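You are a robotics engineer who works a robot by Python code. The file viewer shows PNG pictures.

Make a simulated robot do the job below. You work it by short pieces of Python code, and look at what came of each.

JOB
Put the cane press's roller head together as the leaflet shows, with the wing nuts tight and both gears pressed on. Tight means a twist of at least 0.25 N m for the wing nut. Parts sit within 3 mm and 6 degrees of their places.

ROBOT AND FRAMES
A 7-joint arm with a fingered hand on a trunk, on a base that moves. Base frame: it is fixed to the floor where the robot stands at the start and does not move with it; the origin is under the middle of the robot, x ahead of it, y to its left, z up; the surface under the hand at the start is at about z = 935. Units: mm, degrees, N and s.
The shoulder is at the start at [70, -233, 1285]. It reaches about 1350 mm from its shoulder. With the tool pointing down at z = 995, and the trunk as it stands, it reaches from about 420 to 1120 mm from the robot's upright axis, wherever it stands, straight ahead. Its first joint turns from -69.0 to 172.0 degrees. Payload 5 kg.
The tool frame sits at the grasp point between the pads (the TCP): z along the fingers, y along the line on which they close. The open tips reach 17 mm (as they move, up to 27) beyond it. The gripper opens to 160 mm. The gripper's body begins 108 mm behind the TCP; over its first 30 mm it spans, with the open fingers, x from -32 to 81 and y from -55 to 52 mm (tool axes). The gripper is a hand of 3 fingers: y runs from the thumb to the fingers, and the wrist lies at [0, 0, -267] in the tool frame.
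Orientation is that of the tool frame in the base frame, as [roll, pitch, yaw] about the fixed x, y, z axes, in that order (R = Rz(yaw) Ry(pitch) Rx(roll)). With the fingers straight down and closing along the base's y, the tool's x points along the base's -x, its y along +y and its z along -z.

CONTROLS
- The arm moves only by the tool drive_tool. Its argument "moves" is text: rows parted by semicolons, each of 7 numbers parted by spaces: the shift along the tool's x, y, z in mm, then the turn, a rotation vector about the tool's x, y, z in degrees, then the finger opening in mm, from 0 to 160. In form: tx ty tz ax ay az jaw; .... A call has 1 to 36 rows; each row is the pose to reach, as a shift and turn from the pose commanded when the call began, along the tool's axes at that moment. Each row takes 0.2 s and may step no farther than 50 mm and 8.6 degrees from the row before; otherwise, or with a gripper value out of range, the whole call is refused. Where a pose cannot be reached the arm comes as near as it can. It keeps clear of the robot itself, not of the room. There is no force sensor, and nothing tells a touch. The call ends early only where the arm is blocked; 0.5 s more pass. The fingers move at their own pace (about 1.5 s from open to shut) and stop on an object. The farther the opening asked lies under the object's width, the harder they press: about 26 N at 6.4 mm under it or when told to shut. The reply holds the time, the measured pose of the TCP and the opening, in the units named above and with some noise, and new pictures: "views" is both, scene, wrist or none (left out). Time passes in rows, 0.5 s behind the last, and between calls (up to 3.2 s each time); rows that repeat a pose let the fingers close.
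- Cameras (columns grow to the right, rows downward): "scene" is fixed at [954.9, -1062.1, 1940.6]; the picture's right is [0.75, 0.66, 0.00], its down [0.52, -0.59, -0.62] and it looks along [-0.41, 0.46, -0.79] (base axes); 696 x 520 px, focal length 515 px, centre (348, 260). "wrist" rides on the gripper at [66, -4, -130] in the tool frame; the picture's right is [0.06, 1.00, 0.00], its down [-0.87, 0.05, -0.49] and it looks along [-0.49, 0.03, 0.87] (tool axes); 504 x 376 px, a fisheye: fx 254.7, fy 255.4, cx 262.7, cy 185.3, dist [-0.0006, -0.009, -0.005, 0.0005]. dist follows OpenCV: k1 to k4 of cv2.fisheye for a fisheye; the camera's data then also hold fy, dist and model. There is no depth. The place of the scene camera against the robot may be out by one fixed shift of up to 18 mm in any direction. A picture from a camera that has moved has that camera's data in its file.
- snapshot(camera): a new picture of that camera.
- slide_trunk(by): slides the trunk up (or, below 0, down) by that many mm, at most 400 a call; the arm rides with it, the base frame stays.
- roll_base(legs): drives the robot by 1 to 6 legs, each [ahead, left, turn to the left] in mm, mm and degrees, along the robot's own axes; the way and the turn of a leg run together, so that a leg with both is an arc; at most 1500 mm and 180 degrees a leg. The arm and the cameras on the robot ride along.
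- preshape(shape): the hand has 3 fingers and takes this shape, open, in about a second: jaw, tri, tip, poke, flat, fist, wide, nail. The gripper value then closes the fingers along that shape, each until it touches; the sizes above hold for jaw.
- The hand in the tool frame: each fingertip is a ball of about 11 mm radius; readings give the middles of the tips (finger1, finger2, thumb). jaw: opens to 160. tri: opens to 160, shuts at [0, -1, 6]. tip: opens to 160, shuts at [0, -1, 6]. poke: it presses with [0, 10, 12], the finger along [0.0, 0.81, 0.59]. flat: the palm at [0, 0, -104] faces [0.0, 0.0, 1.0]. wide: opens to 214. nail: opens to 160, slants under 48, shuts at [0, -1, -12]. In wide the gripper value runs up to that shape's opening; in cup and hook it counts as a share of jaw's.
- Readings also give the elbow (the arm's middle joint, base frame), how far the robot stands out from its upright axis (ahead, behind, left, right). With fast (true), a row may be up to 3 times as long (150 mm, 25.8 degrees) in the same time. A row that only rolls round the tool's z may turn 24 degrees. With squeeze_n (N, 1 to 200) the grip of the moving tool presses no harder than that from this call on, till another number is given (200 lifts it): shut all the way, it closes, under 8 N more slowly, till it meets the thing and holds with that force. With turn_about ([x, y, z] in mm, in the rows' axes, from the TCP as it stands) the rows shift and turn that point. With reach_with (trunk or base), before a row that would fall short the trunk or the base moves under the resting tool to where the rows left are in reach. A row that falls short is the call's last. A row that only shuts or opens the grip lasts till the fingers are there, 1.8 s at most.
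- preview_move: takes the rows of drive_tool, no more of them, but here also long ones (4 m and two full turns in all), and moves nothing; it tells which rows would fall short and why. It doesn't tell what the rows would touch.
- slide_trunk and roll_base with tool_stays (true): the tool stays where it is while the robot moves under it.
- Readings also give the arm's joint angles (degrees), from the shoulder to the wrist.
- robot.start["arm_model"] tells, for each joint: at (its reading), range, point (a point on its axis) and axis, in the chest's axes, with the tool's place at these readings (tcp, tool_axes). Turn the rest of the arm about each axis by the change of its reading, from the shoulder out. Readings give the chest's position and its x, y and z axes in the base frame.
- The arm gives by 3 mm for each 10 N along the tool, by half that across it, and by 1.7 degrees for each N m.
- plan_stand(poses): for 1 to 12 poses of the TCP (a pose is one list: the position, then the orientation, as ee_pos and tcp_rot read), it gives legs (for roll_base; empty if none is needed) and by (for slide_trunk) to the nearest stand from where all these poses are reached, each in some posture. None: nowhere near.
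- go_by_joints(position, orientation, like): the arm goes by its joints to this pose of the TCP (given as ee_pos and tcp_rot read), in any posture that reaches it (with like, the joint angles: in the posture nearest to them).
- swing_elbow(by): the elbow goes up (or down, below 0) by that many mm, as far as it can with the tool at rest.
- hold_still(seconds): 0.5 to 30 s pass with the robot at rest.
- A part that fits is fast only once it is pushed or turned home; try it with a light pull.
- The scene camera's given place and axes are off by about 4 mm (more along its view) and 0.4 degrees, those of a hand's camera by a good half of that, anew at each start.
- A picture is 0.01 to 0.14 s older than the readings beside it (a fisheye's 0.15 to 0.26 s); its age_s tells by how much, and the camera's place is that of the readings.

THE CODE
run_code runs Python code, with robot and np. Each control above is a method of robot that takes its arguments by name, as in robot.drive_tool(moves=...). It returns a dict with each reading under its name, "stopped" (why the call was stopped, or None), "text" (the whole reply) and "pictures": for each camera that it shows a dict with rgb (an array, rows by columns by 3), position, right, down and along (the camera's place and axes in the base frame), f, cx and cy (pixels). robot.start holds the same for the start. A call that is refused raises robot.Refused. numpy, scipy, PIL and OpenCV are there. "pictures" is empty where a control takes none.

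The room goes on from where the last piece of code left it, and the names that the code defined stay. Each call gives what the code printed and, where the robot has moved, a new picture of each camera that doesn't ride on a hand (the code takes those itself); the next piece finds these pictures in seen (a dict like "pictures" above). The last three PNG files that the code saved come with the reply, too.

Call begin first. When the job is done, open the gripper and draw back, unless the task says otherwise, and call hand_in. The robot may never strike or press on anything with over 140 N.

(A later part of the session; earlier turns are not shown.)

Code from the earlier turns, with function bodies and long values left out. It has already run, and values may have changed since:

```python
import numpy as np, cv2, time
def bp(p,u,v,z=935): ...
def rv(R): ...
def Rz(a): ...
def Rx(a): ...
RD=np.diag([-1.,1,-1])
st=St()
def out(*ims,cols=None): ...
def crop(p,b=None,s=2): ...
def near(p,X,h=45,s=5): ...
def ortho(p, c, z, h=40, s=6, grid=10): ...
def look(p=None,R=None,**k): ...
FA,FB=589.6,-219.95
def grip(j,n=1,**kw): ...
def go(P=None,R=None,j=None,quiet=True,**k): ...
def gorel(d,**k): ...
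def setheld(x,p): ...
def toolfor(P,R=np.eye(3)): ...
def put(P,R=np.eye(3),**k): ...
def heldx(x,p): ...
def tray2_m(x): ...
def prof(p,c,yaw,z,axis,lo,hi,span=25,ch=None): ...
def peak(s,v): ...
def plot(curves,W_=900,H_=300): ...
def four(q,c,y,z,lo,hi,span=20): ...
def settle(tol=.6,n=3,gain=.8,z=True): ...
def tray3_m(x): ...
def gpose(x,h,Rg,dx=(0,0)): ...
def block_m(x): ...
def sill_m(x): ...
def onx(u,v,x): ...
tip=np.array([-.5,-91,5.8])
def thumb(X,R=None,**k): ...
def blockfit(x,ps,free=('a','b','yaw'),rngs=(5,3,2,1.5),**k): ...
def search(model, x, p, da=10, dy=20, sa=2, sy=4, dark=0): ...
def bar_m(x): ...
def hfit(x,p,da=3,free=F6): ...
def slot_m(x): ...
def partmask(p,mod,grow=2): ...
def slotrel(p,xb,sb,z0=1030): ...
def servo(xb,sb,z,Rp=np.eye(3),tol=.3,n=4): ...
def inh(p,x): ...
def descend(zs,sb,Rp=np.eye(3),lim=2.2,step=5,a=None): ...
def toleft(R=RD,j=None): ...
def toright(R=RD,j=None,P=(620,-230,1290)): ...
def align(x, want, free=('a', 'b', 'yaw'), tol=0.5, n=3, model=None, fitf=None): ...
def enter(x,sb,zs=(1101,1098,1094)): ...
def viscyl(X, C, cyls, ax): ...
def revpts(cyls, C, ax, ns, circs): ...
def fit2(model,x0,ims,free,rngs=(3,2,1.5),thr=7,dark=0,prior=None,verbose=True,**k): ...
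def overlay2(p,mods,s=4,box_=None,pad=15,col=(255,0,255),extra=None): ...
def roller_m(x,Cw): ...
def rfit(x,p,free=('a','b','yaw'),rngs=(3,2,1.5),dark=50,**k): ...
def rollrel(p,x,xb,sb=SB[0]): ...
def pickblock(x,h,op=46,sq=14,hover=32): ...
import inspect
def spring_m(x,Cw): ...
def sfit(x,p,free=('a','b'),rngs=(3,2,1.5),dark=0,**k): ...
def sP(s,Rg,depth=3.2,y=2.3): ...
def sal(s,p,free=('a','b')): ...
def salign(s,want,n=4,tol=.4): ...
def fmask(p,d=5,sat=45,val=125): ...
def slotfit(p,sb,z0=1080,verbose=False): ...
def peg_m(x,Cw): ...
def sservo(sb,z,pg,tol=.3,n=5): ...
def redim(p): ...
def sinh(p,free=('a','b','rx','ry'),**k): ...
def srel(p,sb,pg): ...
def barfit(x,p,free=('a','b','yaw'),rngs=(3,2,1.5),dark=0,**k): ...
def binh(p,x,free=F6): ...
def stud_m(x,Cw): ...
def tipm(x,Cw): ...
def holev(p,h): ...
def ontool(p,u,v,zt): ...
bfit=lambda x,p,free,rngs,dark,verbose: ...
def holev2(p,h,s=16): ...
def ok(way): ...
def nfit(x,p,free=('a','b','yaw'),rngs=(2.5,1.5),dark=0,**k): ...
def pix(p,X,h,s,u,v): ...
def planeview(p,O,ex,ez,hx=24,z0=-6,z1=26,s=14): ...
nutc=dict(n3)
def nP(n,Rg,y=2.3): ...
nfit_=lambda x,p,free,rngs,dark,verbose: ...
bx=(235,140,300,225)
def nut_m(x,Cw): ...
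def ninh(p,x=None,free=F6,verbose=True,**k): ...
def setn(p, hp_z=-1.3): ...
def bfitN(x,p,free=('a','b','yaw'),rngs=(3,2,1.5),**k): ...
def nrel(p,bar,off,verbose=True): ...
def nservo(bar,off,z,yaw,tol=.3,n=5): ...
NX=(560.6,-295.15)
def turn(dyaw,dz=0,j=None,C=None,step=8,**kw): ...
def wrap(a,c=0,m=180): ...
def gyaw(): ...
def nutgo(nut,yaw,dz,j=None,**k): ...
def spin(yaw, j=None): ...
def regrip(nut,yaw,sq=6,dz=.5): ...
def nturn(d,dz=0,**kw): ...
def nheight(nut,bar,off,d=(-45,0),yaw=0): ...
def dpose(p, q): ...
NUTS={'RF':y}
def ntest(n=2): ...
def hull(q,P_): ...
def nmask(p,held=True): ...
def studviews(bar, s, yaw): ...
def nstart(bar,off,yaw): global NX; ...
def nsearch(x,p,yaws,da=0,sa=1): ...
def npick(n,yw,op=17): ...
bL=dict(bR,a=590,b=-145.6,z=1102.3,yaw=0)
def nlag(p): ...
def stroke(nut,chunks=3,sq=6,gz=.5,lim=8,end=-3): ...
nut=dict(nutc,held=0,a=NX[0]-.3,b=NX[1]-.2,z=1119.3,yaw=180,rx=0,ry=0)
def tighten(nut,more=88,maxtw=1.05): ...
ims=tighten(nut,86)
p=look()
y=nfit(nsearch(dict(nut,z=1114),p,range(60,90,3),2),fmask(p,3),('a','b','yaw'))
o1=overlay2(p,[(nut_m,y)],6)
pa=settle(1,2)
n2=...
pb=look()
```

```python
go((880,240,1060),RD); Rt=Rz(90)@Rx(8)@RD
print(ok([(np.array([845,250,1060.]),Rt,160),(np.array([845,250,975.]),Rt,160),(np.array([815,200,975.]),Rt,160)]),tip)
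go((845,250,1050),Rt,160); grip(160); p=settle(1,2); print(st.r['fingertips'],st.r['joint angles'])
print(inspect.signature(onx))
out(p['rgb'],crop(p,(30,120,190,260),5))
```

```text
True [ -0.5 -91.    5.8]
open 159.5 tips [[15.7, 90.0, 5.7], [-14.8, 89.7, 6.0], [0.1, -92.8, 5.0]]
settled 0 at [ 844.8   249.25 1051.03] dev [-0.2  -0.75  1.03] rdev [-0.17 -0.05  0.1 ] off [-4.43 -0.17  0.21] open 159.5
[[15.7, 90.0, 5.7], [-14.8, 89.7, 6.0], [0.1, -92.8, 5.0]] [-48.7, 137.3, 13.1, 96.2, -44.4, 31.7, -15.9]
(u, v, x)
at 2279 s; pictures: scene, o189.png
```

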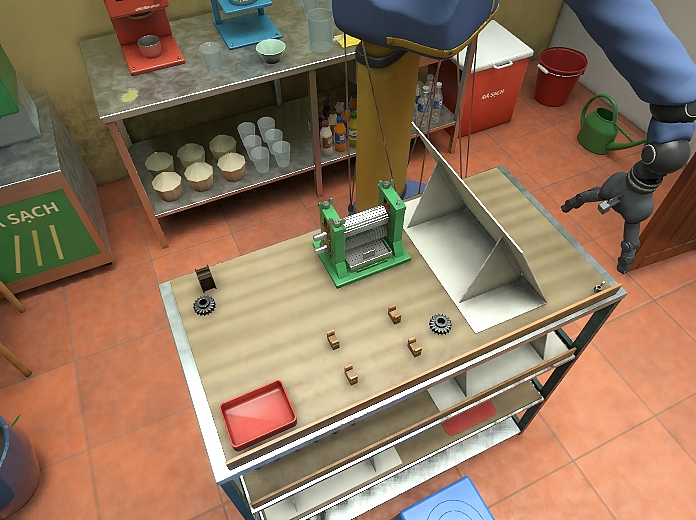

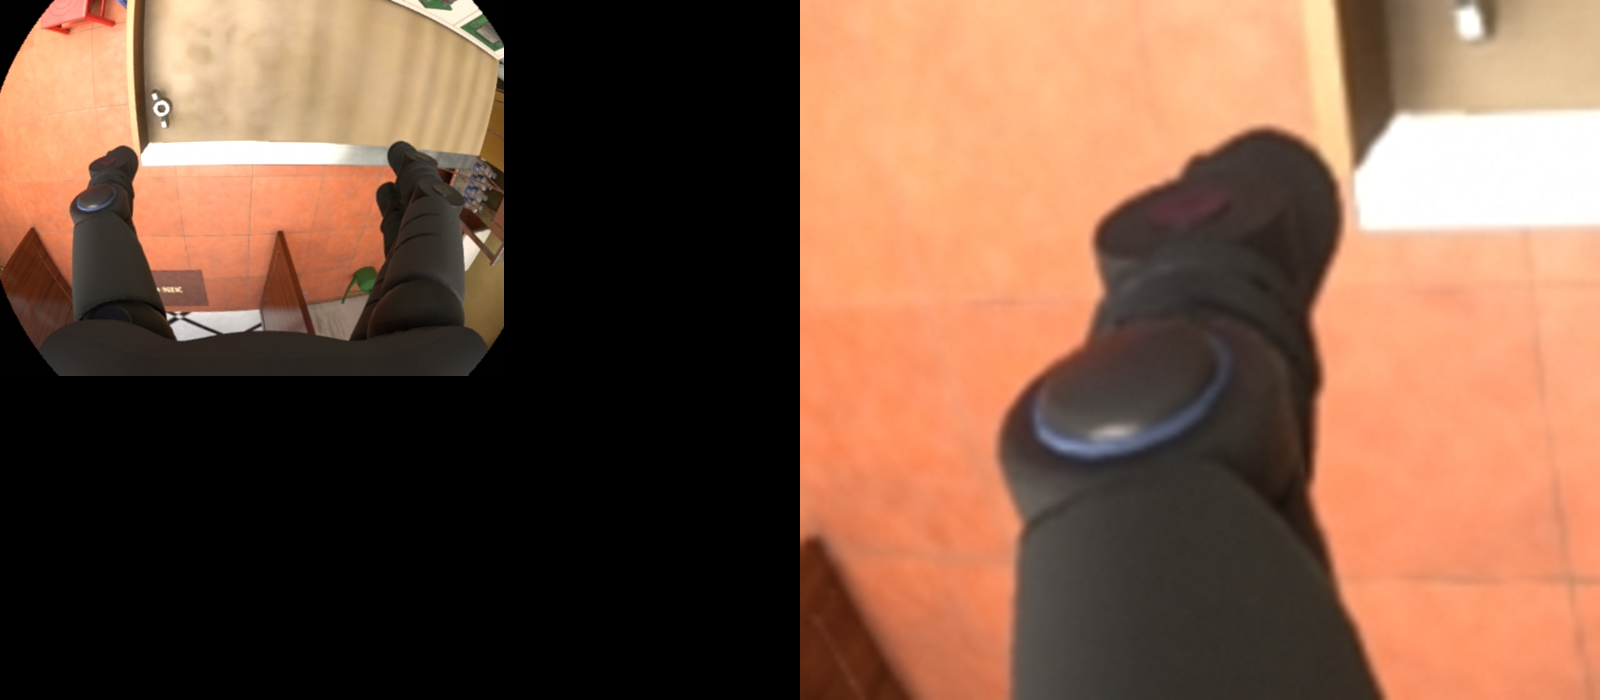

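```python
for nm,(u,v) in dict(cap=(1190,210),outer=(1095,240),inner=(1290,190),tipedge=(1342,200)).items():
    uu,vv=30+(u-800)/5,120+v/5; print(nm,[np.round(onx(uu,vv,x),1) for x in (0,11,13)])
tt,tR=p['T']; print('rail foot',bp(p,148.5,138,943.8),bp(p,146,80,943.8),'rail top',bp(p,141,153,972),bp(p,134,80,972))
```

```text
cap [array([   0. , -104. ,    6.8]), array([ 11. , -87.4, -16. ]), array([ 13. , -84.4, -20.1])]
outer [array([   0. , -114.4,   -2.9]), array([ 11. , -96.1, -24.1]), array([ 13. , -92.8, -27.9])]
inner [array([  0. , -91.2,  13.8]), array([ 11. , -76.8, -10.1]), array([ 13. , -74.1, -14.4])]
tipedge [array([  0. , -81.6,  11.1]), array([ 11. , -68.8, -12.4]), array([ 13. , -66.4, -16.6])]
rail foot [942.02 263.16 943.8 ] [940.14 205.88 943.8 ] rail top [941.98 267.4  972.  ] [942.04 202.25 972.  ]
at 2279 s; pictures: none, as the robot has not moved
```

```python
tip=np.array([0,-92,5.]); Rt=Rz(90)@Rx(12)@RD
def n2fit(p,x,search_=True):
    if search_: x=nsearch(x,p,x['yaw']+np.arange(-12,13,4),3,1)
    return nfit(x,fmask(p,3),('a','b','yaw'),verbose=False)
y=n2fit(p,n2); print(y['a'],y['b'],y['yaw'])
def trel(p,y): tt,tR=p['T']; X=tt+tR@tip; print('thumb-nut',(X-[y['a'],y['b'],943.8]).round(1),'nut',round(y['a'],1),round(y['b'],1),round(y['yaw'],1),'dev',(tt-st.gp).round(1)); return X-[y['a'],y['b'],943.8]
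T0=np.array([n2['a']+5,n2['b']+28.5])
thumb((*T0,1005),Rt,step=20); ims=[]
for z in (995,990,978,968,962,959.3):
    thumb((*T0,z),step=6); p=look(); y=n2fit(p,y,z>980); d=trel(p,y); st.off[:2]+=.7*(d[:2]-[5,28.5]); st.off[2]+=(.6*(d[2]+943.8-z) if z>975 else 0)
    if z in(990,968,959.3): ims.append(crop(p,(80,70,210,200),4))
    if z<975 and d[2]+943.8-z>2.2: print('touch'); break
out(*ims,overlay2(p,[(nut_m,y)],6))
```

```text
924.0809745631545 231.5226843678346 104.95071974361596
thumb-nut [ 7.1 28.3 52. ] nut 924.1 231.5 105.0 dev [ 0.3 -0.7  0.9]
thumb-nut [ 5.1 28.2 47.9] nut 924.4 231.9 105.0 dev [-1.4 -0.5  1.7]
thumb-nut [ 5.1 28.5 33.9] nut 924.0 232.4 104.7 dev [-1.9  0.4 -0.2]
thumb-nut [ 6.  28.2 23.5] nut 923.7 231.4 104.8 dev [-1.2 -0.9 -0.7]
thumb-nut [ 4.8 28.4 18.4] nut 924.0 231.4 104.9 dev [-2.1 -0.7  0.3]
thumb-nut [ 4.9 28.5 15. ] nut 924.5 231.4 105.0 dev [-1.5 -0.6 -0.5]
at 2287 s; pictures: scene, o190.png
```

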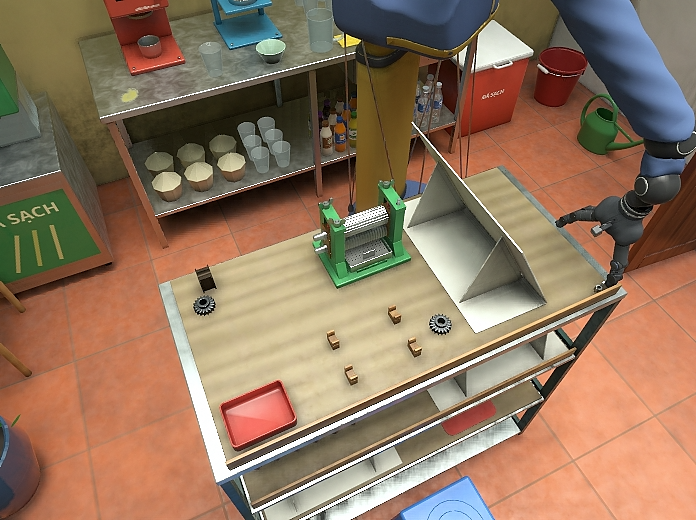

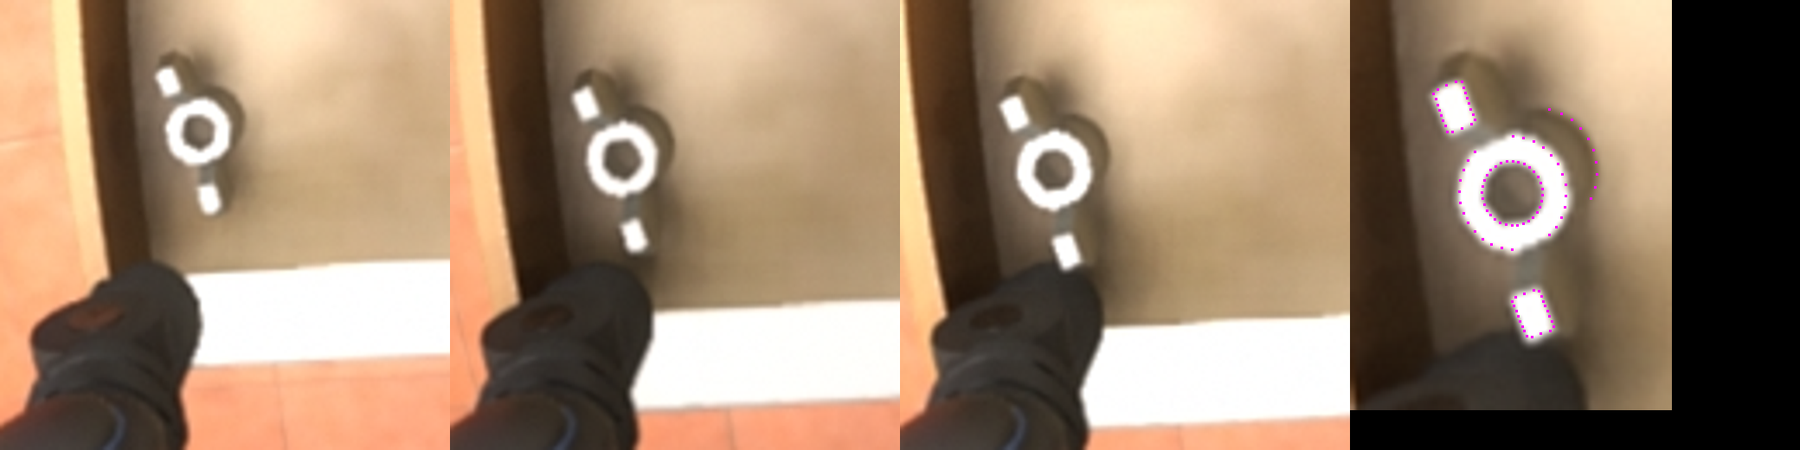

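```python
ims=[]
def n2track(p,y,d):
    x=nsearch(dict(y,a=y['a']+d[0],b=y['b']+d[1]),p,y['yaw']+np.arange(-15,26,5),4,1); return nfit(x,fmask(p,3),('a','b','yaw'),verbose=False)
for d,e in (((0,-6),(0,0)),((0,-5),(0,-1)),((-3,-6),(-2,-4)),((-4,-7),(-4,-7))):
    gorel((*d,0),step=3); p=look(); y=n2track(p,y,e); trel(p,y); ims.append(overlay2(p,[(nut_m,y)],4,box_=(80,80,200,190)))
out(*ims)
```

```text
thumb-nut [ 5.5 24.1 15.2] nut 923.6 230.8 111.3 dev [-1.8  0.3 -0.2]
thumb-nut [ 6.4 19.  15.6] nut 922.2 230.3 117.1 dev [-2.3 -0.2  0.1]
thumb-nut [ 6.1 17.5 14.2] nut 919.3 226.0 124.4 dev [-2.5 -0.1 -1.2]
thumb-nut [ 5.6 17.4 14.7] nut 916.6 220.2 127.2 dev [-1.8  1.1 -0.8]
at 2292 s; pictures: scene, o191.png
```

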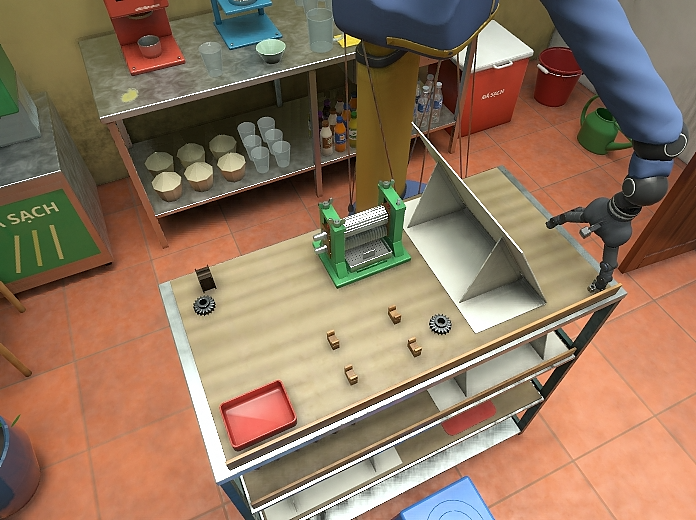

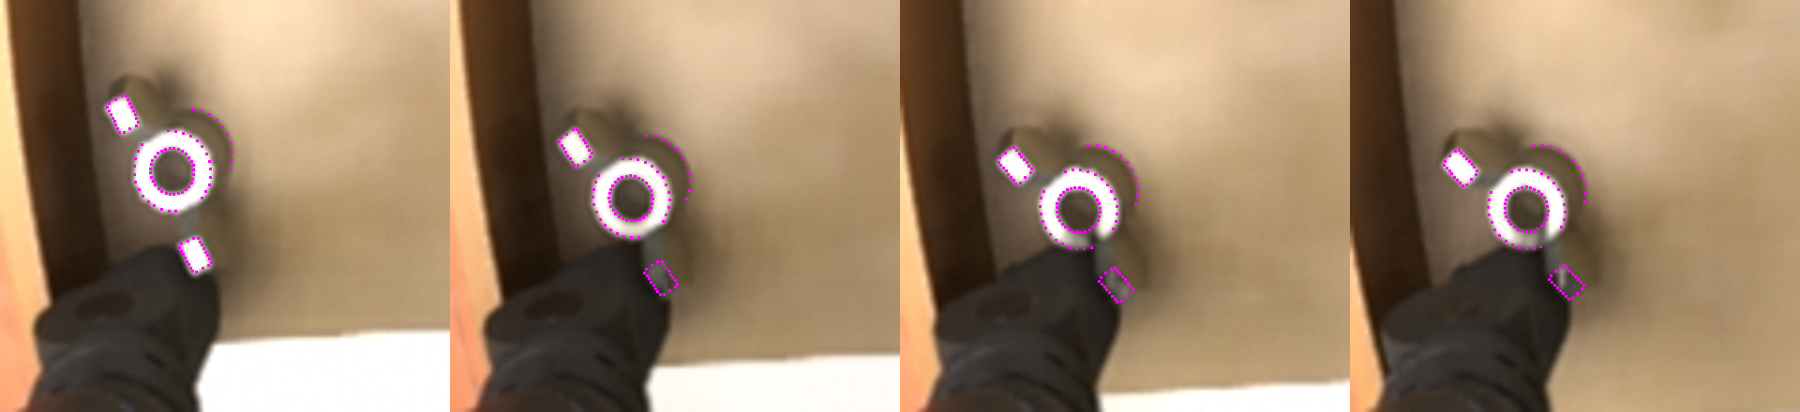

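```python
ims=[]
for d,e in (((-5,-5),(-4,-5)),((-6,-5),(-5,-5)),((-6,-5),(-5,-5)),((-6,-5),(-5,-5)),((-6,-5),(-5,-5))):
    gorel((*d,0),step=3); p=look(); y=n2track(p,y,e); dd=trel(p,y); ims.append(overlay2(p,[(nut_m,y)],3,box_=(80,80,200,190)))
    cl=57*abs(np.sin(np.radians(y['yaw'])))+13*abs(np.cos(np.radians(y['yaw'])))
    print('   room to rail',round(942-y['a']-cl,1))
    if 942-y['a']-cl>9 or np.hypot(*dd[:2])>23: break
out(*ims)
```

```text
thumb-nut [ 4.2 17.9 14.5] nut 914.0 213.3 130.8 dev [-0.7 -0.3 -0.9]
   room to rail -23.6
thumb-nut [ 1.2 18.1 15.1] nut 910.1 208.4 138.3 dev [-1.6 -0.  -0.4]
   room to rail -15.7
thumb-nut [-2.  18.  14.8] nut 908.4 203.3 147.7 dev [-0.5 -0.2 -0.6]
   room to rail -7.8
thumb-nut [-6.6 17.1 14.9] nut 905.9 198.8 160.5 dev [-1.5 -0.6 -0.6]
   room to rail 4.7
thumb-nut [-10.9  15.3  15.3] nut 905.0 196.2 172.3 dev [-0.8  0.  -0. ]
   room to rail 16.5
at 2300 s; pictures: scene, o192.png
```

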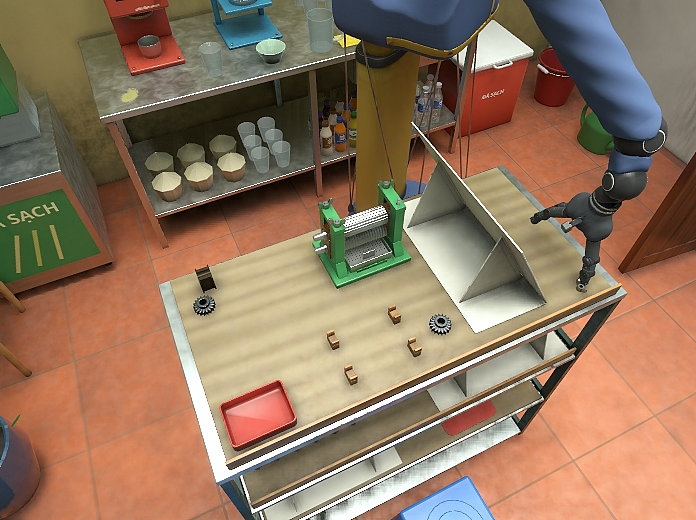

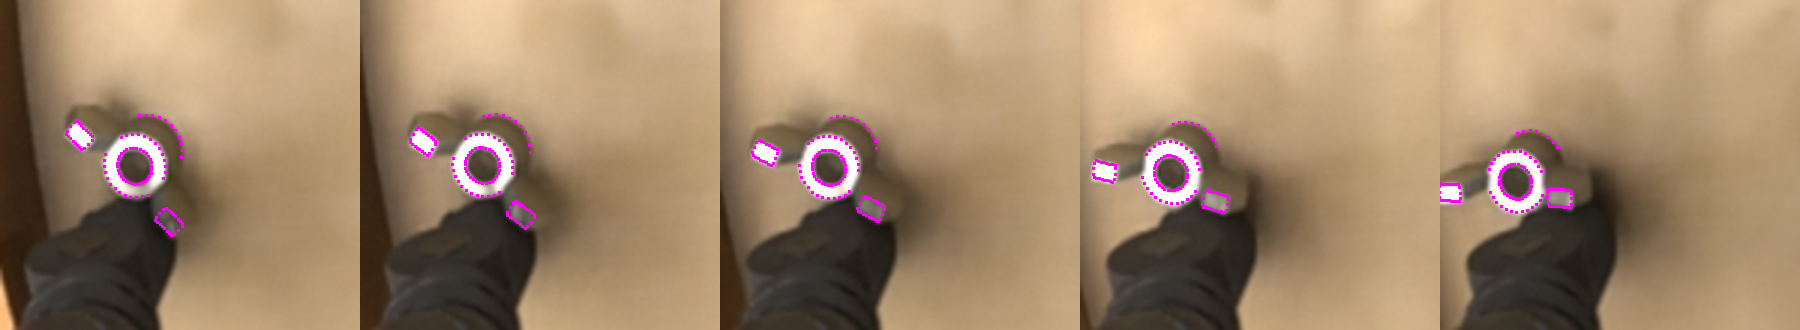

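```python
n2=dict(y)
gorel((0,6,0),step=3); gorel((0,0,70),step=15); grip(17,squeeze_n=200); go((890,215,1060),Rz(130)@RD); 
Rt=Rz(n2['yaw'])@Rx(2.3)@RD; print(ok([(nP(n2,Rt)+[0,0,60],Rt,17),(nP(n2,Rt),Rt,17)]))
go(nP(n2,Rt)+[0,0,60],Rt); p=settle(1,2); n2=n2fit(p,n2); print(n2['a'],n2['b'],n2['yaw'],st.r['joint angles'])
out(p['rgb'],overlay2(p,[(nut_m,n2)],7))
```

```text
open 16.6 tips [[14.9, 17.0, -12.8], [-14.7, 16.7, -12.7], [0.2, -20.3, -14.0]]
True
settled 1 at [ 905.34  198.35 1001.38] dev [ 0.06 -0.14 -0.53] rdev [0.12 0.1  0.03] off [-3.13 -0.42  1.49] open 16.3
905.7070500161957 195.25800522221166 172.11545635040875 [-52.4, 136.8, 9.3, 92.1, -38.9, 24.0, -100.2]
at 2310 s; pictures: scene, o193.png
```

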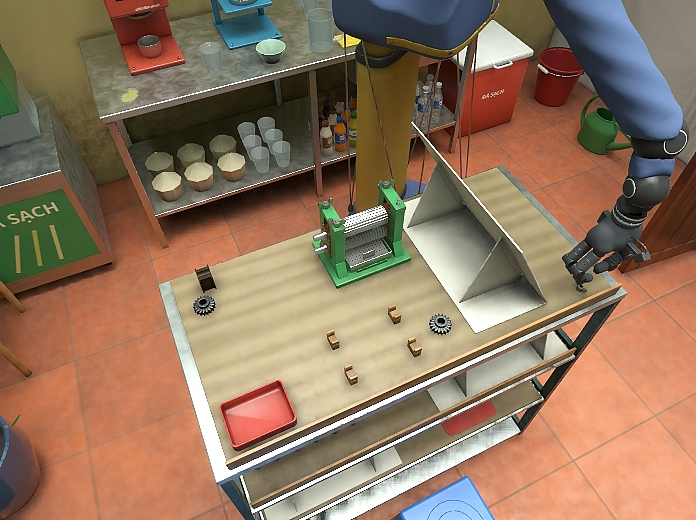

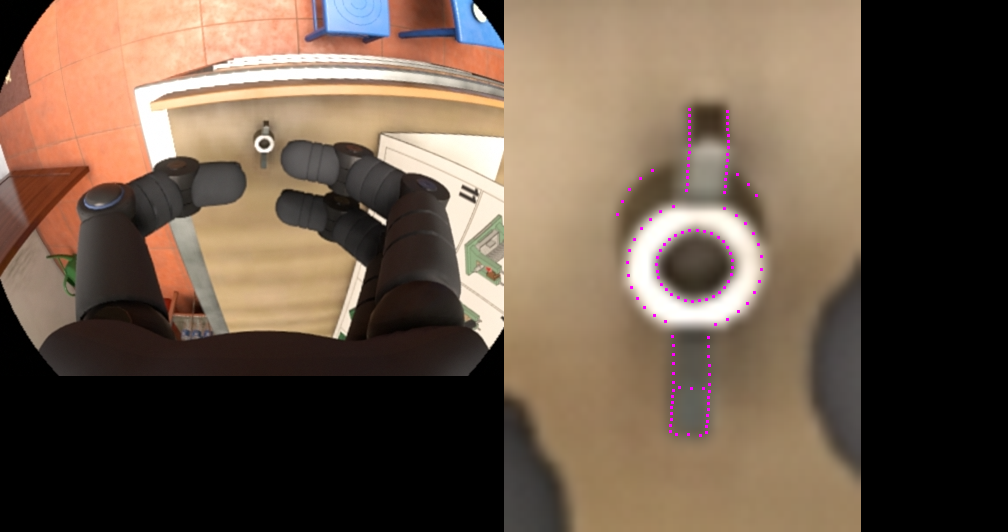

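```python
pa,y=npick(n2,n2['yaw'],op=17)
p,h,ims=ntest(3); out(pa['rgb'],*ims,overlay2(p,[(nut_m,h)],4))
```

```text
settled 1 at [905.76 198.78 971.08] dev [-0.26  1.24 -0.83] rdev [0.13 0.11 0.14] off [-2.1   0.1   1.18] open 16.3
{'a': 905.24, 'b': 196.73} n 128 med 0.12
part in tool [ 1.09  2.7  18.22] dz -0.02
part in tool [-0.19  0.74 18.18] dz 0.02
part in tool [ 0.16  2.16 17.85] dz -0.37
at [905.99 198.18 950.96] dev [ 0.43 -0.83 -0.95] rdev [-0.14 -0.1  -0.22] open 16.3 q [-58, 136, 11, 90, -37, 22, -99]
at [905.77 197.94 947.15] dev [ 0.21 -1.07  1.24] rdev [-0.14 -0.12 -0.34] open 16.3 q [-58, 136, 11, 90, -37, 21, -99]
at [905.02 197.4  944.09] dev [-0.54 -1.6   1.18] rdev [-0.   -0.13 -0.21] open 16.3 q [-58, 136, 11, 90, -36, 21, -99]
at [904.79 198.4  943.83] dev [-0.77 -0.61  2.42] rdev [ 0.1  -0.15 -0.13] open 16.5 q [-59, 136, 11, 90, -36, 21, -99]
{'a': 904.39, 'b': 196.09, 'yaw': 172.75} n 126 med 0.16
[-0.08  2.34  0.12]
open 6.7 tips [[15.5, 13.0, -12.2], [-14.9, 13.3, -12.3], [0.1, -15.5, -14.2]]
at [905.64 197.79 943.95] dev [ 0.08 -1.22  1.34] rdev [-0.33  0.04 -0.22] open 6.5 q [-59, 137, 11, 90, -36, 22, -99]
hp z 0.14562492852383002
   in tool [-0.54  1.31  0.14] rot [ 1.82 -0.    0.11] open 6.5 | pose {'a': 904.92, 'b': 196.56, 'z': 943.87, 'yaw': 171.78, 'rx': 0.81, 'ry': 0.01}
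held at [-0.54  1.31  0.14] [ 178.18    0.01 -179.89]
   in tool [-0.52  1.35  0.14] rot [ 1.57 -0.    0.12] open 6.3 | pose {'a': 905.75, 'b': 195.17, 'z': 948.86, 'yaw': 171.83, 'rx': 1.08, 'ry': 0.03}
   in tool [-0.51  1.35  0.14] rot [ 1.54 -0.    0.1 ] open 6.3 | pose {'a': 905.74, 'b': 195.21, 'z': 948.86, 'yaw': 171.85, 'rx': 1.11, 'ry': 0.03}
   in tool [-0.52  1.33  0.14] rot [ 1.64 -0.    0.15] open 6.3 | pose {'a': 905.73, 'b': 195.23, 'z': 948.86, 'yaw': 171.8, 'rx': 1.01, 'ry': 0.03}
   in tool [-0.72  1.74  0.16] rot [-0.81 -0.05  0.88] open 6.8 | pose {'a': 905.53, 'b': 194.86, 'z': 948.86, 'yaw': 171.07, 'rx': 3.46, 'ry': 0.03}
held at [-0.72  1.74  0.16] [-179.19    0.04 -179.12]
at 2339 s; pictures: scene, o194.png
```

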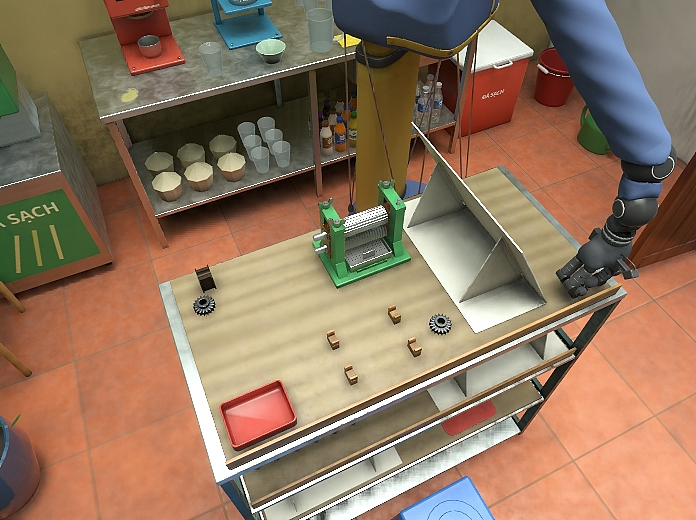

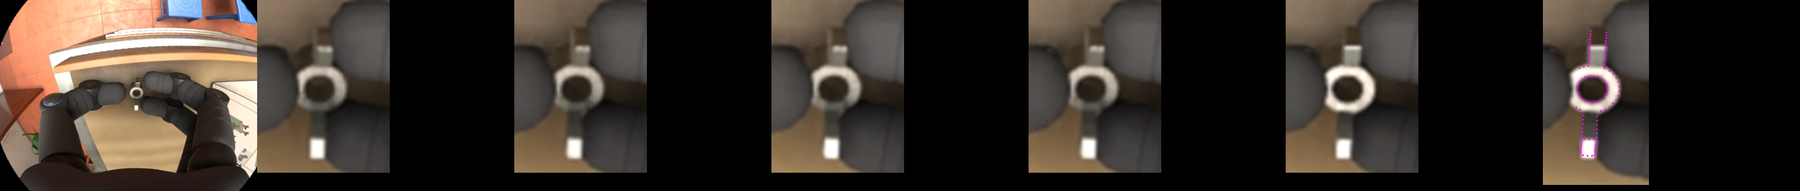

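```python
st.hp=st.hp+[.65,0,-1.35]; st.hR=Rx(.5)@RD
way=[(890,200,1000),(850,200,1150),(740,170,1280),(660,-190,1280),(FA+30,-185,1230),(FA+30,-165,1172)]
print(ok([(*toolfor(w,Rz(180)),0) for w in way]))
gorel((-3,0,40),step=10)
for w in way[1:]: put(w,Rz(180),step=30)
p=settle(1,3); h=ninh(p,free=('a','b','yaw','rx')); print(st.r['joint angles'])
res,ims=studviews(bL,1,180); out(*ims)
```

```text
True
settled 1 at [ 618.96 -162.57 1170.75] dev [-0.71  0.69 -0.05] rdev [ 0.06 -0.17 -0.11] off [-2.2  -3.37 -0.23] open 5.5
   in tool [ 0.52  1.21 -1.2 ] rot [ 0.53  0.   -0.13] open 5.5 | pose {'a': 619.48, 'b': -163.78, 'z': 1171.95, 'yaw': 180.02, 'rx': -0.09, 'ry': 0.17}
[25.8, 129.7, -52.4, 120.3, -55.4, 19.9, -137.9]
stud-bar, bar [  30.59   -0.84  590.56 -145.85 1101.96   -0.59]
stud-bar, bar [  29.65    0.37  589.77 -146.51 1104.86   -0.48]
stud-bar, bar [  29.9     0.92  591.09 -147.19 1102.02   -0.26]
at 2355 s; pictures: scene, o195.png
```

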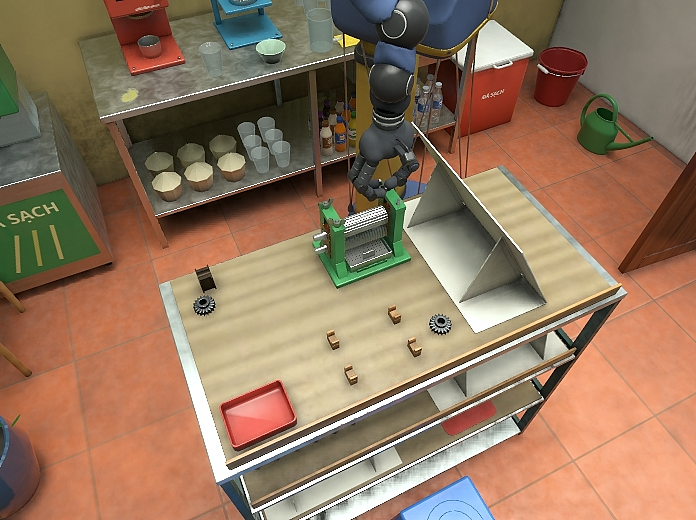

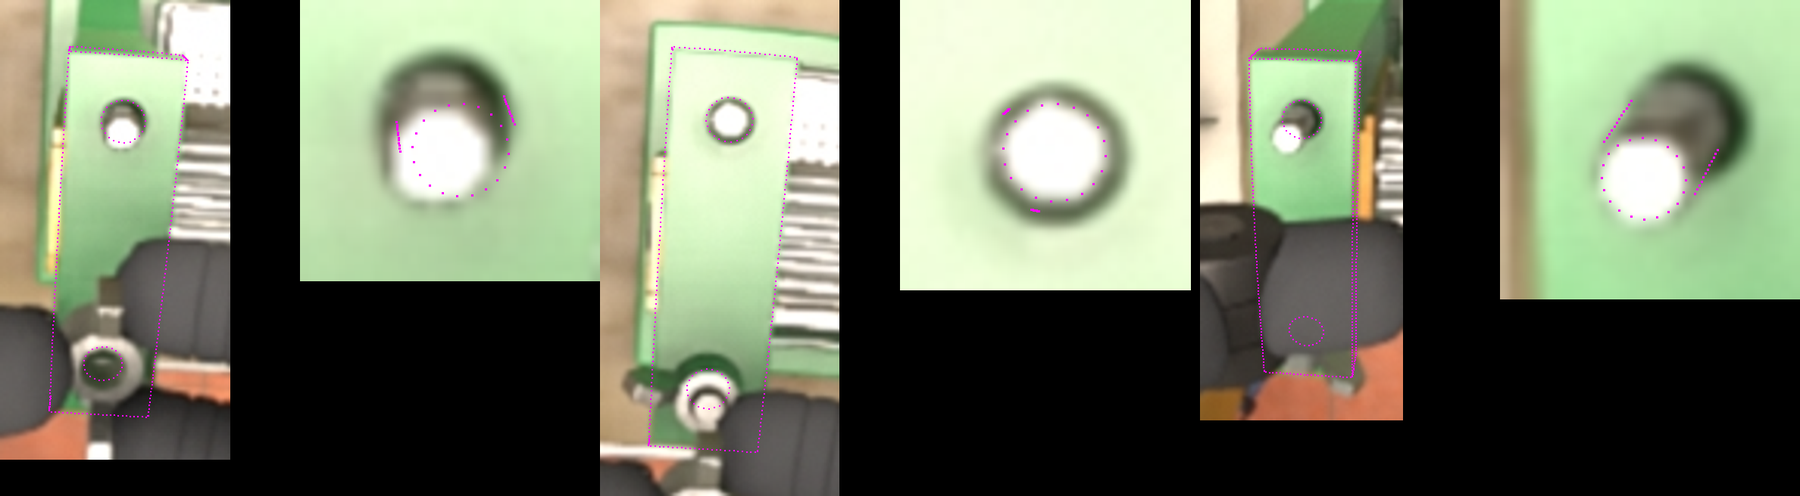

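```python
offLB=(30.0,.6); bL.update(b=-146.2)
put((FA+30,-150,1160),Rz(180),step=20)
p,ims=nstart(bL,offLB,180); out(*ims)
```

```text
settled 0 at [ 620.25 -143.31 1143.27] dev [-0.01  0.56 -0.52] rdev [ 0.12 -0.12 -0.1 ] off [-2.2  -3.37 -0.23] open 6.0
   in tool [ 0.34  1.59 -1.19] rot [-1.58 -0.02  0.88] open 6.0 | pose {'a': 620.59, 'b': -144.89, 'z': 1144.47, 'yaw': 179.02, 'rx': 1.96, 'ry': 0.12}
held at [ 0.34  1.59 -1.19] [-178.42    0.01 -179.12]
rel [   0.2     1.89 1132.65] nut -180.2 0.0 -0.1 bar 589.45 -146.14 dev [-0.55  1.96  0.64] [-0.08  0.05  0.08] open 6.0
rel [   0.17    0.52 1132.27] nut -180.3 -0.9 -0.0 bar 590.25 -146.55 dev [0.02 0.06 0.27] [-0.09  0.    0.03] open 5.2
rel [  -0.68   -0.05 1132.23] nut -180.2 -0.8 -0.0 bar 589.88 -147.27 dev [-1.19 -1.22  0.23] [-0.06  0.03  0.09] open 5.2
rel [   0.25   -0.23 1132.28] nut -180.1 -0.7 -0.0 bar 590.0 -145.37 dev [-0.14  0.51  0.28] [-0.05  0.03  0.09] open 5.2
rel [  -0.41    0.6  1129.51] nut -179.1 -3.9 0.0 bar 589.82 -146.37 dev [-1.06 -0.31  0.01] [-0.09 -0.01  0.03] open 4.8
rel [  -0.02    0.19 1127.86] nut -179.9 0.4 0.0 bar 590.28 -145.99 dev [-0.16 -0.62  0.36] [-0.08 -0.01  0.05] open 3.9
rel [  -0.09   -0.05 1125.3 ] nut -178.7 2.8 -0.1 bar 590.61 -146.8 dev [-0.07 -1.15 -0.2 ] [-0.08  0.07  0.08] open 4.0
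rel [  -0.13    0.26 1123.43] nut -179.5 2.0 -0.0 bar 590.5 -147.0 dev [-0.3  -1.13 -0.07] [-0.05  0.04  0.07] open 4.0
rel [   0.41    0.44 1121.63] nut -181.5 -0.2 -0.0 bar 589.78 -146.07 dev [-0.46 -0.29  0.13] [-0.06  0.03  0.08] open 4.0
rel [   0.83    0.18 1120.77] nut -178.5 0.2 -0.0 bar 589.76 -147.13 dev [-0.03 -1.33  0.77] [-0.08  0.    0.07] open 4.0
rel [   0.71    0.06 1120.53] nut 181.3 0.2 0.1 bar 589.83 -146.92 dev [-0.07 -1.32  2.03] [-0.03 -0.06 -0.04] open 3.9
contact
at 2369 s; pictures: scene, o196.png
```

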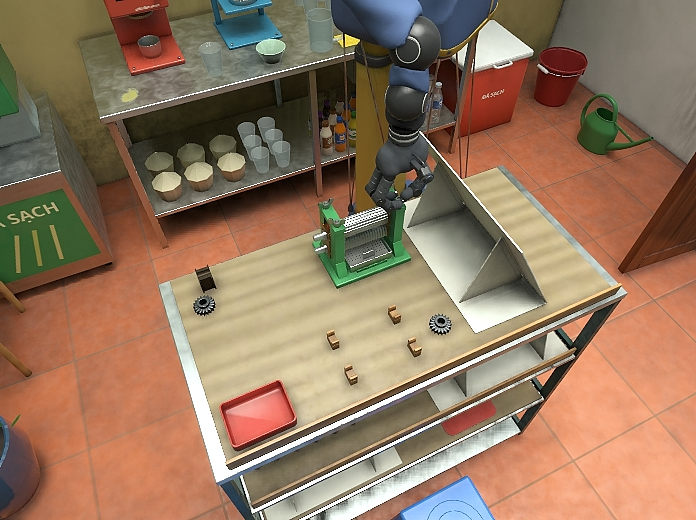

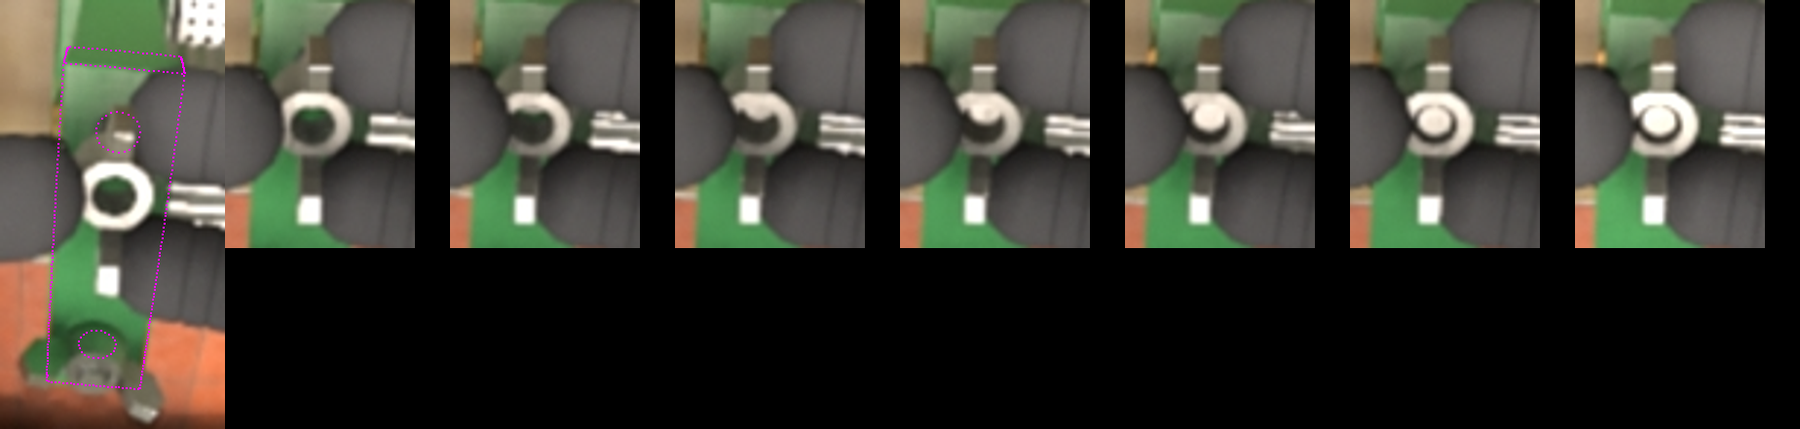

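```python
st.yaw=wrap(gyaw(),180,360); st.lag=0; st.nz=1120; nut=dict(nutc,held=0,a=NX[0],b=NX[1]-.3,z=1119.3,yaw=180,rx=0,ry=0); A=[]
gorel((0,0,.5))
for k in range(3):
    p,y=nturn(-60,-.15)
    if st.lag>9: break
A.append(crop(p,bx,3)); good=st.lag<9
if good:
  for s in range(5):
    good,ims=stroke(nut,gz=.5 if s<3 else 1.2); A.append(ims[-1])
    if not good: break
print(nut['z'],good); out(*A)
```

```text
yaw 121 lag 3.0 twist 0.21 dev [ 0.3 -1.2  0.7] open 4.0 q7 -78
 yaw 61 lag 2.6 twist 0.24 dev [-1.3 -0.2  1.3] open 4.0 q7 -18
 yaw 1 lag 3.0 twist -0.02 dev [-0.7  0.2  1.2] open 4.4 q7 42
open 14.4 tips [[15.0, 17.8, -10.5], [-14.9, 18.6, -11.3], [0.2, -20.1, -13.0]]
over nut [ 0.16  1.73 19.69] dyaw -1.2
open 5.5 tips [[14.1, 12.8, -12.3], [-15.8, 12.1, -11.3], [1.1, -15.1, -14.3]]
 yaw 122 lag 1.9 twist -0.26 dev [-0.6  0.6  0.6] open 5.3 q7 -78
 yaw 59 lag 2.3 twist -0.02 dev [-1.7  1.1  0.9] open 5.1 q7 -17
 yaw -3 lag 2.7 twist 0.16 dev [0.2 0.4 0.3] open 5.1 q7 44
open 14.0 tips [[14.7, 18.6, -12.7], [-15.2, 18.2, -10.4], [0.4, -20.3, -13.7]]
over nut [ 0.85  1.47 19.47] dyaw -0.1
open 4.8 tips [[14.2, 11.2, -12.7], [-15.5, 11.7, -12.6], [0.5, -15.1, -12.8]]
 yaw 119 lag 2.8 twist -0.11 dev [-0.4  0.2  0.4] open 5.0 q7 -76
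 yaw 58 lag 2.7 twist -0.26 dev [0.6 0.2 0.1] open 5.2 q7 -16
 yaw -3 lag 3.0 twist 0.17 dev [-0.   0.5  1. ] open 5.0 q7 44
open 14.4 tips [[14.6, 18.2, -10.8], [-14.7, 17.5, -12.5], [-0.7, -19.9, -12.6]]
over nut [ 0.71  1.42 19.78] dyaw 0.0
open 5.7 tips [[15.2, 11.4, -11.7], [-15.4, 12.4, -11.4], [-0.1, -15.7, -14.4]]
 yaw 119 lag 4.0 twist -0.17 dev [-0.2 -0.7  0.2] open 4.6 q7 -76
 yaw 58 lag 3.3 twist -0.09 dev [-0.6  0.3  0.6] open 4.5 q7 -16
 yaw -3 lag 4.0 twist -0.02 dev [-0.8  0.7  0.3] open 4.5 q7 44
open 13.8 tips [[15.5, 16.9, -12.6], [-15.2, 17.3, -10.7], [0.2, -19.9, -13.2]]
over nut [ 0.15  1.17 20.42] dyaw -0.4
open 4.6 tips [[14.1, 12.7, -12.2], [-15.1, 11.7, -11.5], [-0.4, -15.0, -12.2]]
 yaw 120 lag 2.5 twist -0.01 dev [-0.3  0.1 -0.2] open 4.1 q7 -77
 yaw 58 lag 3.1 twist -0.23 dev [-0.4 -0.2  0.2] open 4.2 q7 -16
 yaw -3 lag 2.6 twist 0.23 dev [-0.3  0.6 -0. ] open 4.3 q7 44
open 14.0 tips [[15.1, 17.7, -12.1], [-14.7, 17.9, -10.4], [-0.1, -19.7, -12.9]]
over nut [-0.52  1.16 20.55] dyaw -0.0
open 4.9 tips [[14.8, 13.0, -11.4], [-15.0, 12.0, -11.7], [-0.5, -15.9, -13.7]]
 yaw 119 lag 1.8 twist -0.05 dev [ 0.1  0.5 -1.2] open 5.0 q7 -76
 yaw 58 lag 0.9 twist -0.13 dev [-0.7  0.2 -0.6] open 4.0 q7 -16
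 yaw -3 lag 0.9 twist -0.19 dev [ 0.4  0.4 -0.3] open 4.0 q7 45
1116.1089623417126 True
at 2456 s; pictures: scene, o197.png
```

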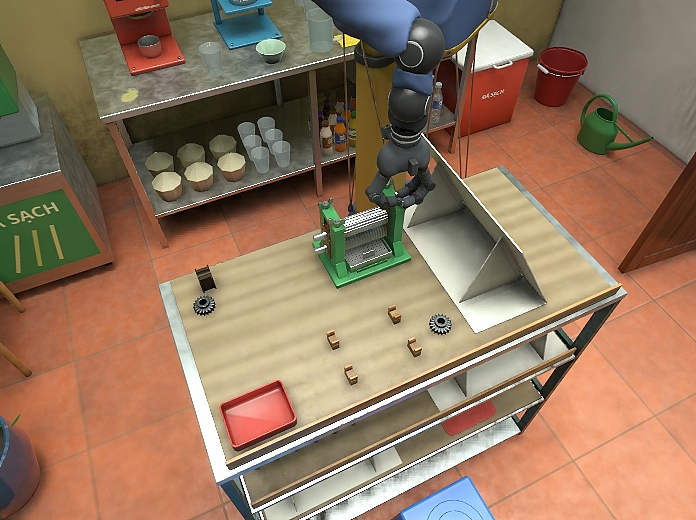

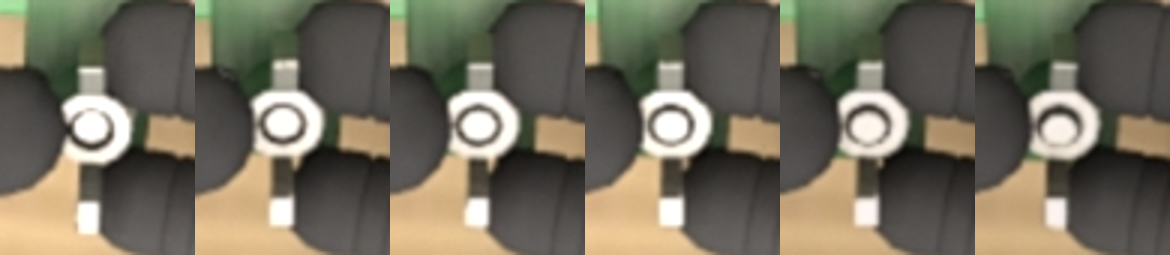

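```python
A=[]
for s in range(3):
    good,ims=stroke(nut,chunks=6,gz=1.8,lim=7); A.append(ims[-1])
    if not good: break
print(nut['z'],good); out(*A,*ims)
```

```text
open 13.9 tips [[15.1, 17.7, -12.6], [-14.7, 17.6, -10.7], [0.1, -20.3, -14.2]]
over nut [ 0.49  1.85 19.09] dyaw 0.0
open 5.0 tips [[15.4, 12.4, -11.9], [-15.4, 12.0, -11.8], [-0.3, -16.2, -13.8]]
 yaw 148 lag 3.4 twist -0.03 dev [-0.3 -1.1  0.1] open 4.3 q7 -104
 yaw 118 lag 3.9 twist 0.22 dev [ 0.2 -0.7  0. ] open 4.2 q7 -75
 yaw 87 lag 3.9 twist 0.18 dev [-1.  -0.1  0.2] open 3.9 q7 -45
 yaw 57 lag 3.5 twist -0.03 dev [-0.3 -0.5  0.3] open 4.3 q7 -16
 yaw 27 lag 3.6 twist -0.03 dev [-0.3  0.5 -0.3] open 4.0 q7 14
 yaw -3 lag 3.5 twist 0.06 dev [-1.   0.7  0.4] open 4.0 q7 44
open 13.8 tips [[15.0, 18.2, -11.6], [-14.9, 18.1, -10.4], [0.1, -19.1, -13.8]]
over nut [ 0.33  1.84 20.53] dyaw -0.6
open 6.0 tips [[15.2, 12.3, -11.8], [-15.7, 12.2, -11.5], [0.2, -16.2, -13.7]]
 yaw 150 lag 4.5 twist 0.09 dev [ 0.4 -0.9 -0.6] open 5.0 q7 -107
 yaw 119 lag 5.5 twist 0.31 dev [ 0.4 -0.9  0.7] open 4.7 q7 -77
 yaw 89 lag 5.3 twist -0.17 dev [-0.2 -1.2  0.8] open 4.4 q7 -46
 yaw 58 lag 5.5 twist -0.42 dev [-0.6 -0.8  0.1] open 4.5 q7 -16
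 yaw 28 lag 5.6 twist -0.17 dev [-0.1 -0.5 -0.1] open 4.6 q7 14
 yaw -3 lag 6.2 twist -0.28 dev [-0.6  0.7  0.5] open 4.4 q7 45
open 13.9 tips [[15.5, 16.6, -12.3], [-14.5, 17.7, -10.9], [-0.2, -20.9, -12.8]]
over nut [-0.07  1.14 19.91] dyaw -0.8
open 6.2 tips [[14.9, 12.6, -11.6], [-15.1, 13.1, -11.0], [0.4, -14.1, -14.6]]
 yaw 152 lag 8.1 twist -0.13 dev [1.1 0.3 0.7] open 5.6 q7 -108
SEATED?
1114.7361376184954 False
at 2505 s; pictures: scene, o198.png
```

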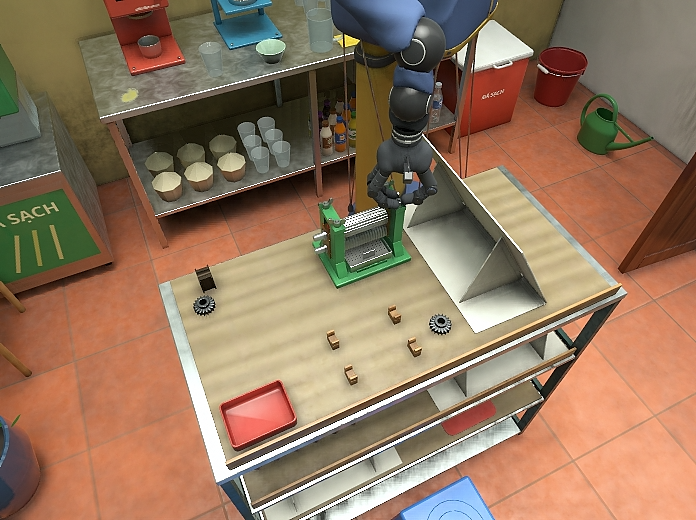

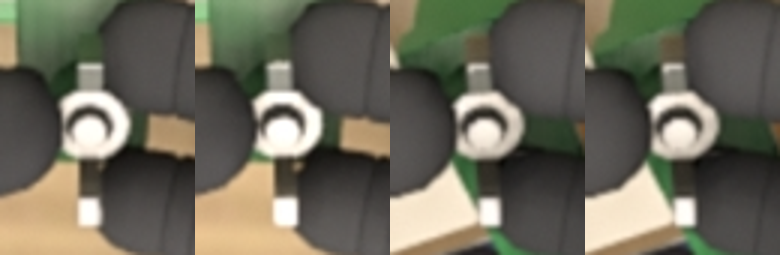

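```python
def tighten(nut,more=88,maxtw=1.05,op=12):
    grip(0,squeeze_n=200); p=look(); y=nlag(p); y0=y['yaw']; ims=[crop(p,bx,3)]
    for k in range(12):
        left=more-(y0-y['yaw'])
        if left<3 or st.lag>24 or (st.tw>maxtw and left<25): break
        p,y=nturn(-min(14,left*1.2+1)); ims.append(crop(p,bx,3))
    grip(op); q=look(); v,n,m=dpose(p,q); print('turned',round(y0-y['yaw']),'spring-back',v.round(2),n,round(m,2),'reading',rv(q['T'][1]@p['T'][1].T),'=> N m',round(-v[2]/1.7,2))
    y=nlag(q); nut['yaw']=y['yaw']; return ims[::2]+[crop(q,bx,3),q['rgb']]
ims=tighten(nut,90); out(*ims)
```

```text
open 4.4 tips [[15.7, 10.2, -11.5], [-14.5, 14.4, -12.0], [0.0, -13.2, -13.6]]
 yaw 152 lag 7.4 twist -0.09 dev [1.4 0.2 1. ] open 2.5 q7 -109
 yaw 138 lag 8.0 twist 0.06 dev [1.7 0.3 1.4] open 2.4 q7 -95
 yaw 124 lag 9.1 twist 0.24 dev [ 0.1 -0.   1.5] open 2.6 q7 -81
 yaw 110 lag 10.0 twist 0.31 dev [ 0.2 -0.   1.1] open 2.6 q7 -68
 yaw 96 lag 12.1 twist 0.33 dev [-0.2 -1.2  1.9] open 2.7 q7 -54
 yaw 82 lag 13.0 twist 0.45 dev [-0.6 -0.2  2.1] open 2.0 q7 -40
 yaw 68 lag 14.2 twist 0.69 dev [-0.4 -0.1  1. ] open 1.8 q7 -27
 yaw 54 lag 15.9 twist 0.77 dev [-1.2  0.5  0.8] open 1.8 q7 -13
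open 11.8 tips [[15.0, 14.7, -12.2], [-14.8, 17.6, -11.1], [-0.4, -17.9, -13.1]]
turned 89 spring-back [ 0.14  0.45 -0.82  0.72  1.04 -1.37] 87 0.21 reading [ 0.12  0.44 -0.95] => N m 0.48
 yaw 54 lag 17.1 twist -0.18 dev [0.7 1.4 0.1] open 12.1 q7 -12
at 2517 s; pictures: scene, o199.png
```

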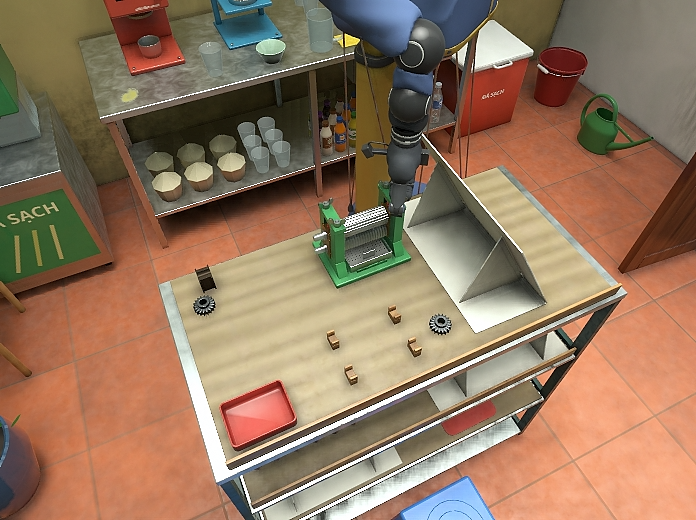

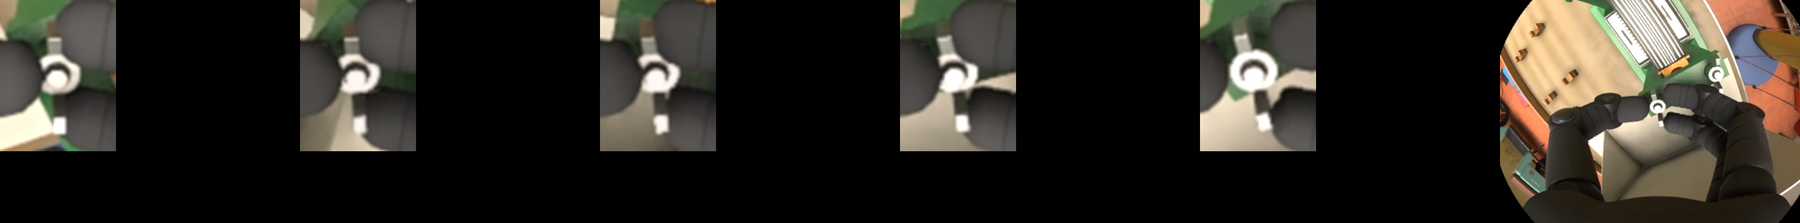

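```python
turn(10); st.yaw+=10; gorel((0,0,30),step=10); p=look()
y=nfit(nsearch(dict(nut,z=1114),p,range(56,90,3),2),fmask(p,3),('a','b','yaw')); NUTS['LB']=y
go((FA+30,-185,1190)); go((FA+45,-220,1200),RD,48); p=look(); o1=overlay2(p,[(nut_m,n) for n in NUTS.values()],4)
go((800,-200,1150)); go((850,-165,1030),step=30); pa=settle(1,2); go((900,-165,1015)); pb=look()
print(bp(pa,262,140,960))
out(o1,pa['rgb'],near(pa,(855,-150,955),45,7),near(pb,(855,-150,955),50,7),cols=2)
```

```text
{'a': 619.87, 'b': -145.57, 'yaw': 70.57} n 121 med 0.21
settled 1 at [ 848.67 -165.78 1029.85] dev [-1.33 -0.78 -0.15] rdev [ 0.07  0.03 -0.08] off [-1.32 -1.37  0.4 ] open 48.7
[ 853.16 -165.54  960.  ]
at 2531 s; pictures: scene, o200.png
```

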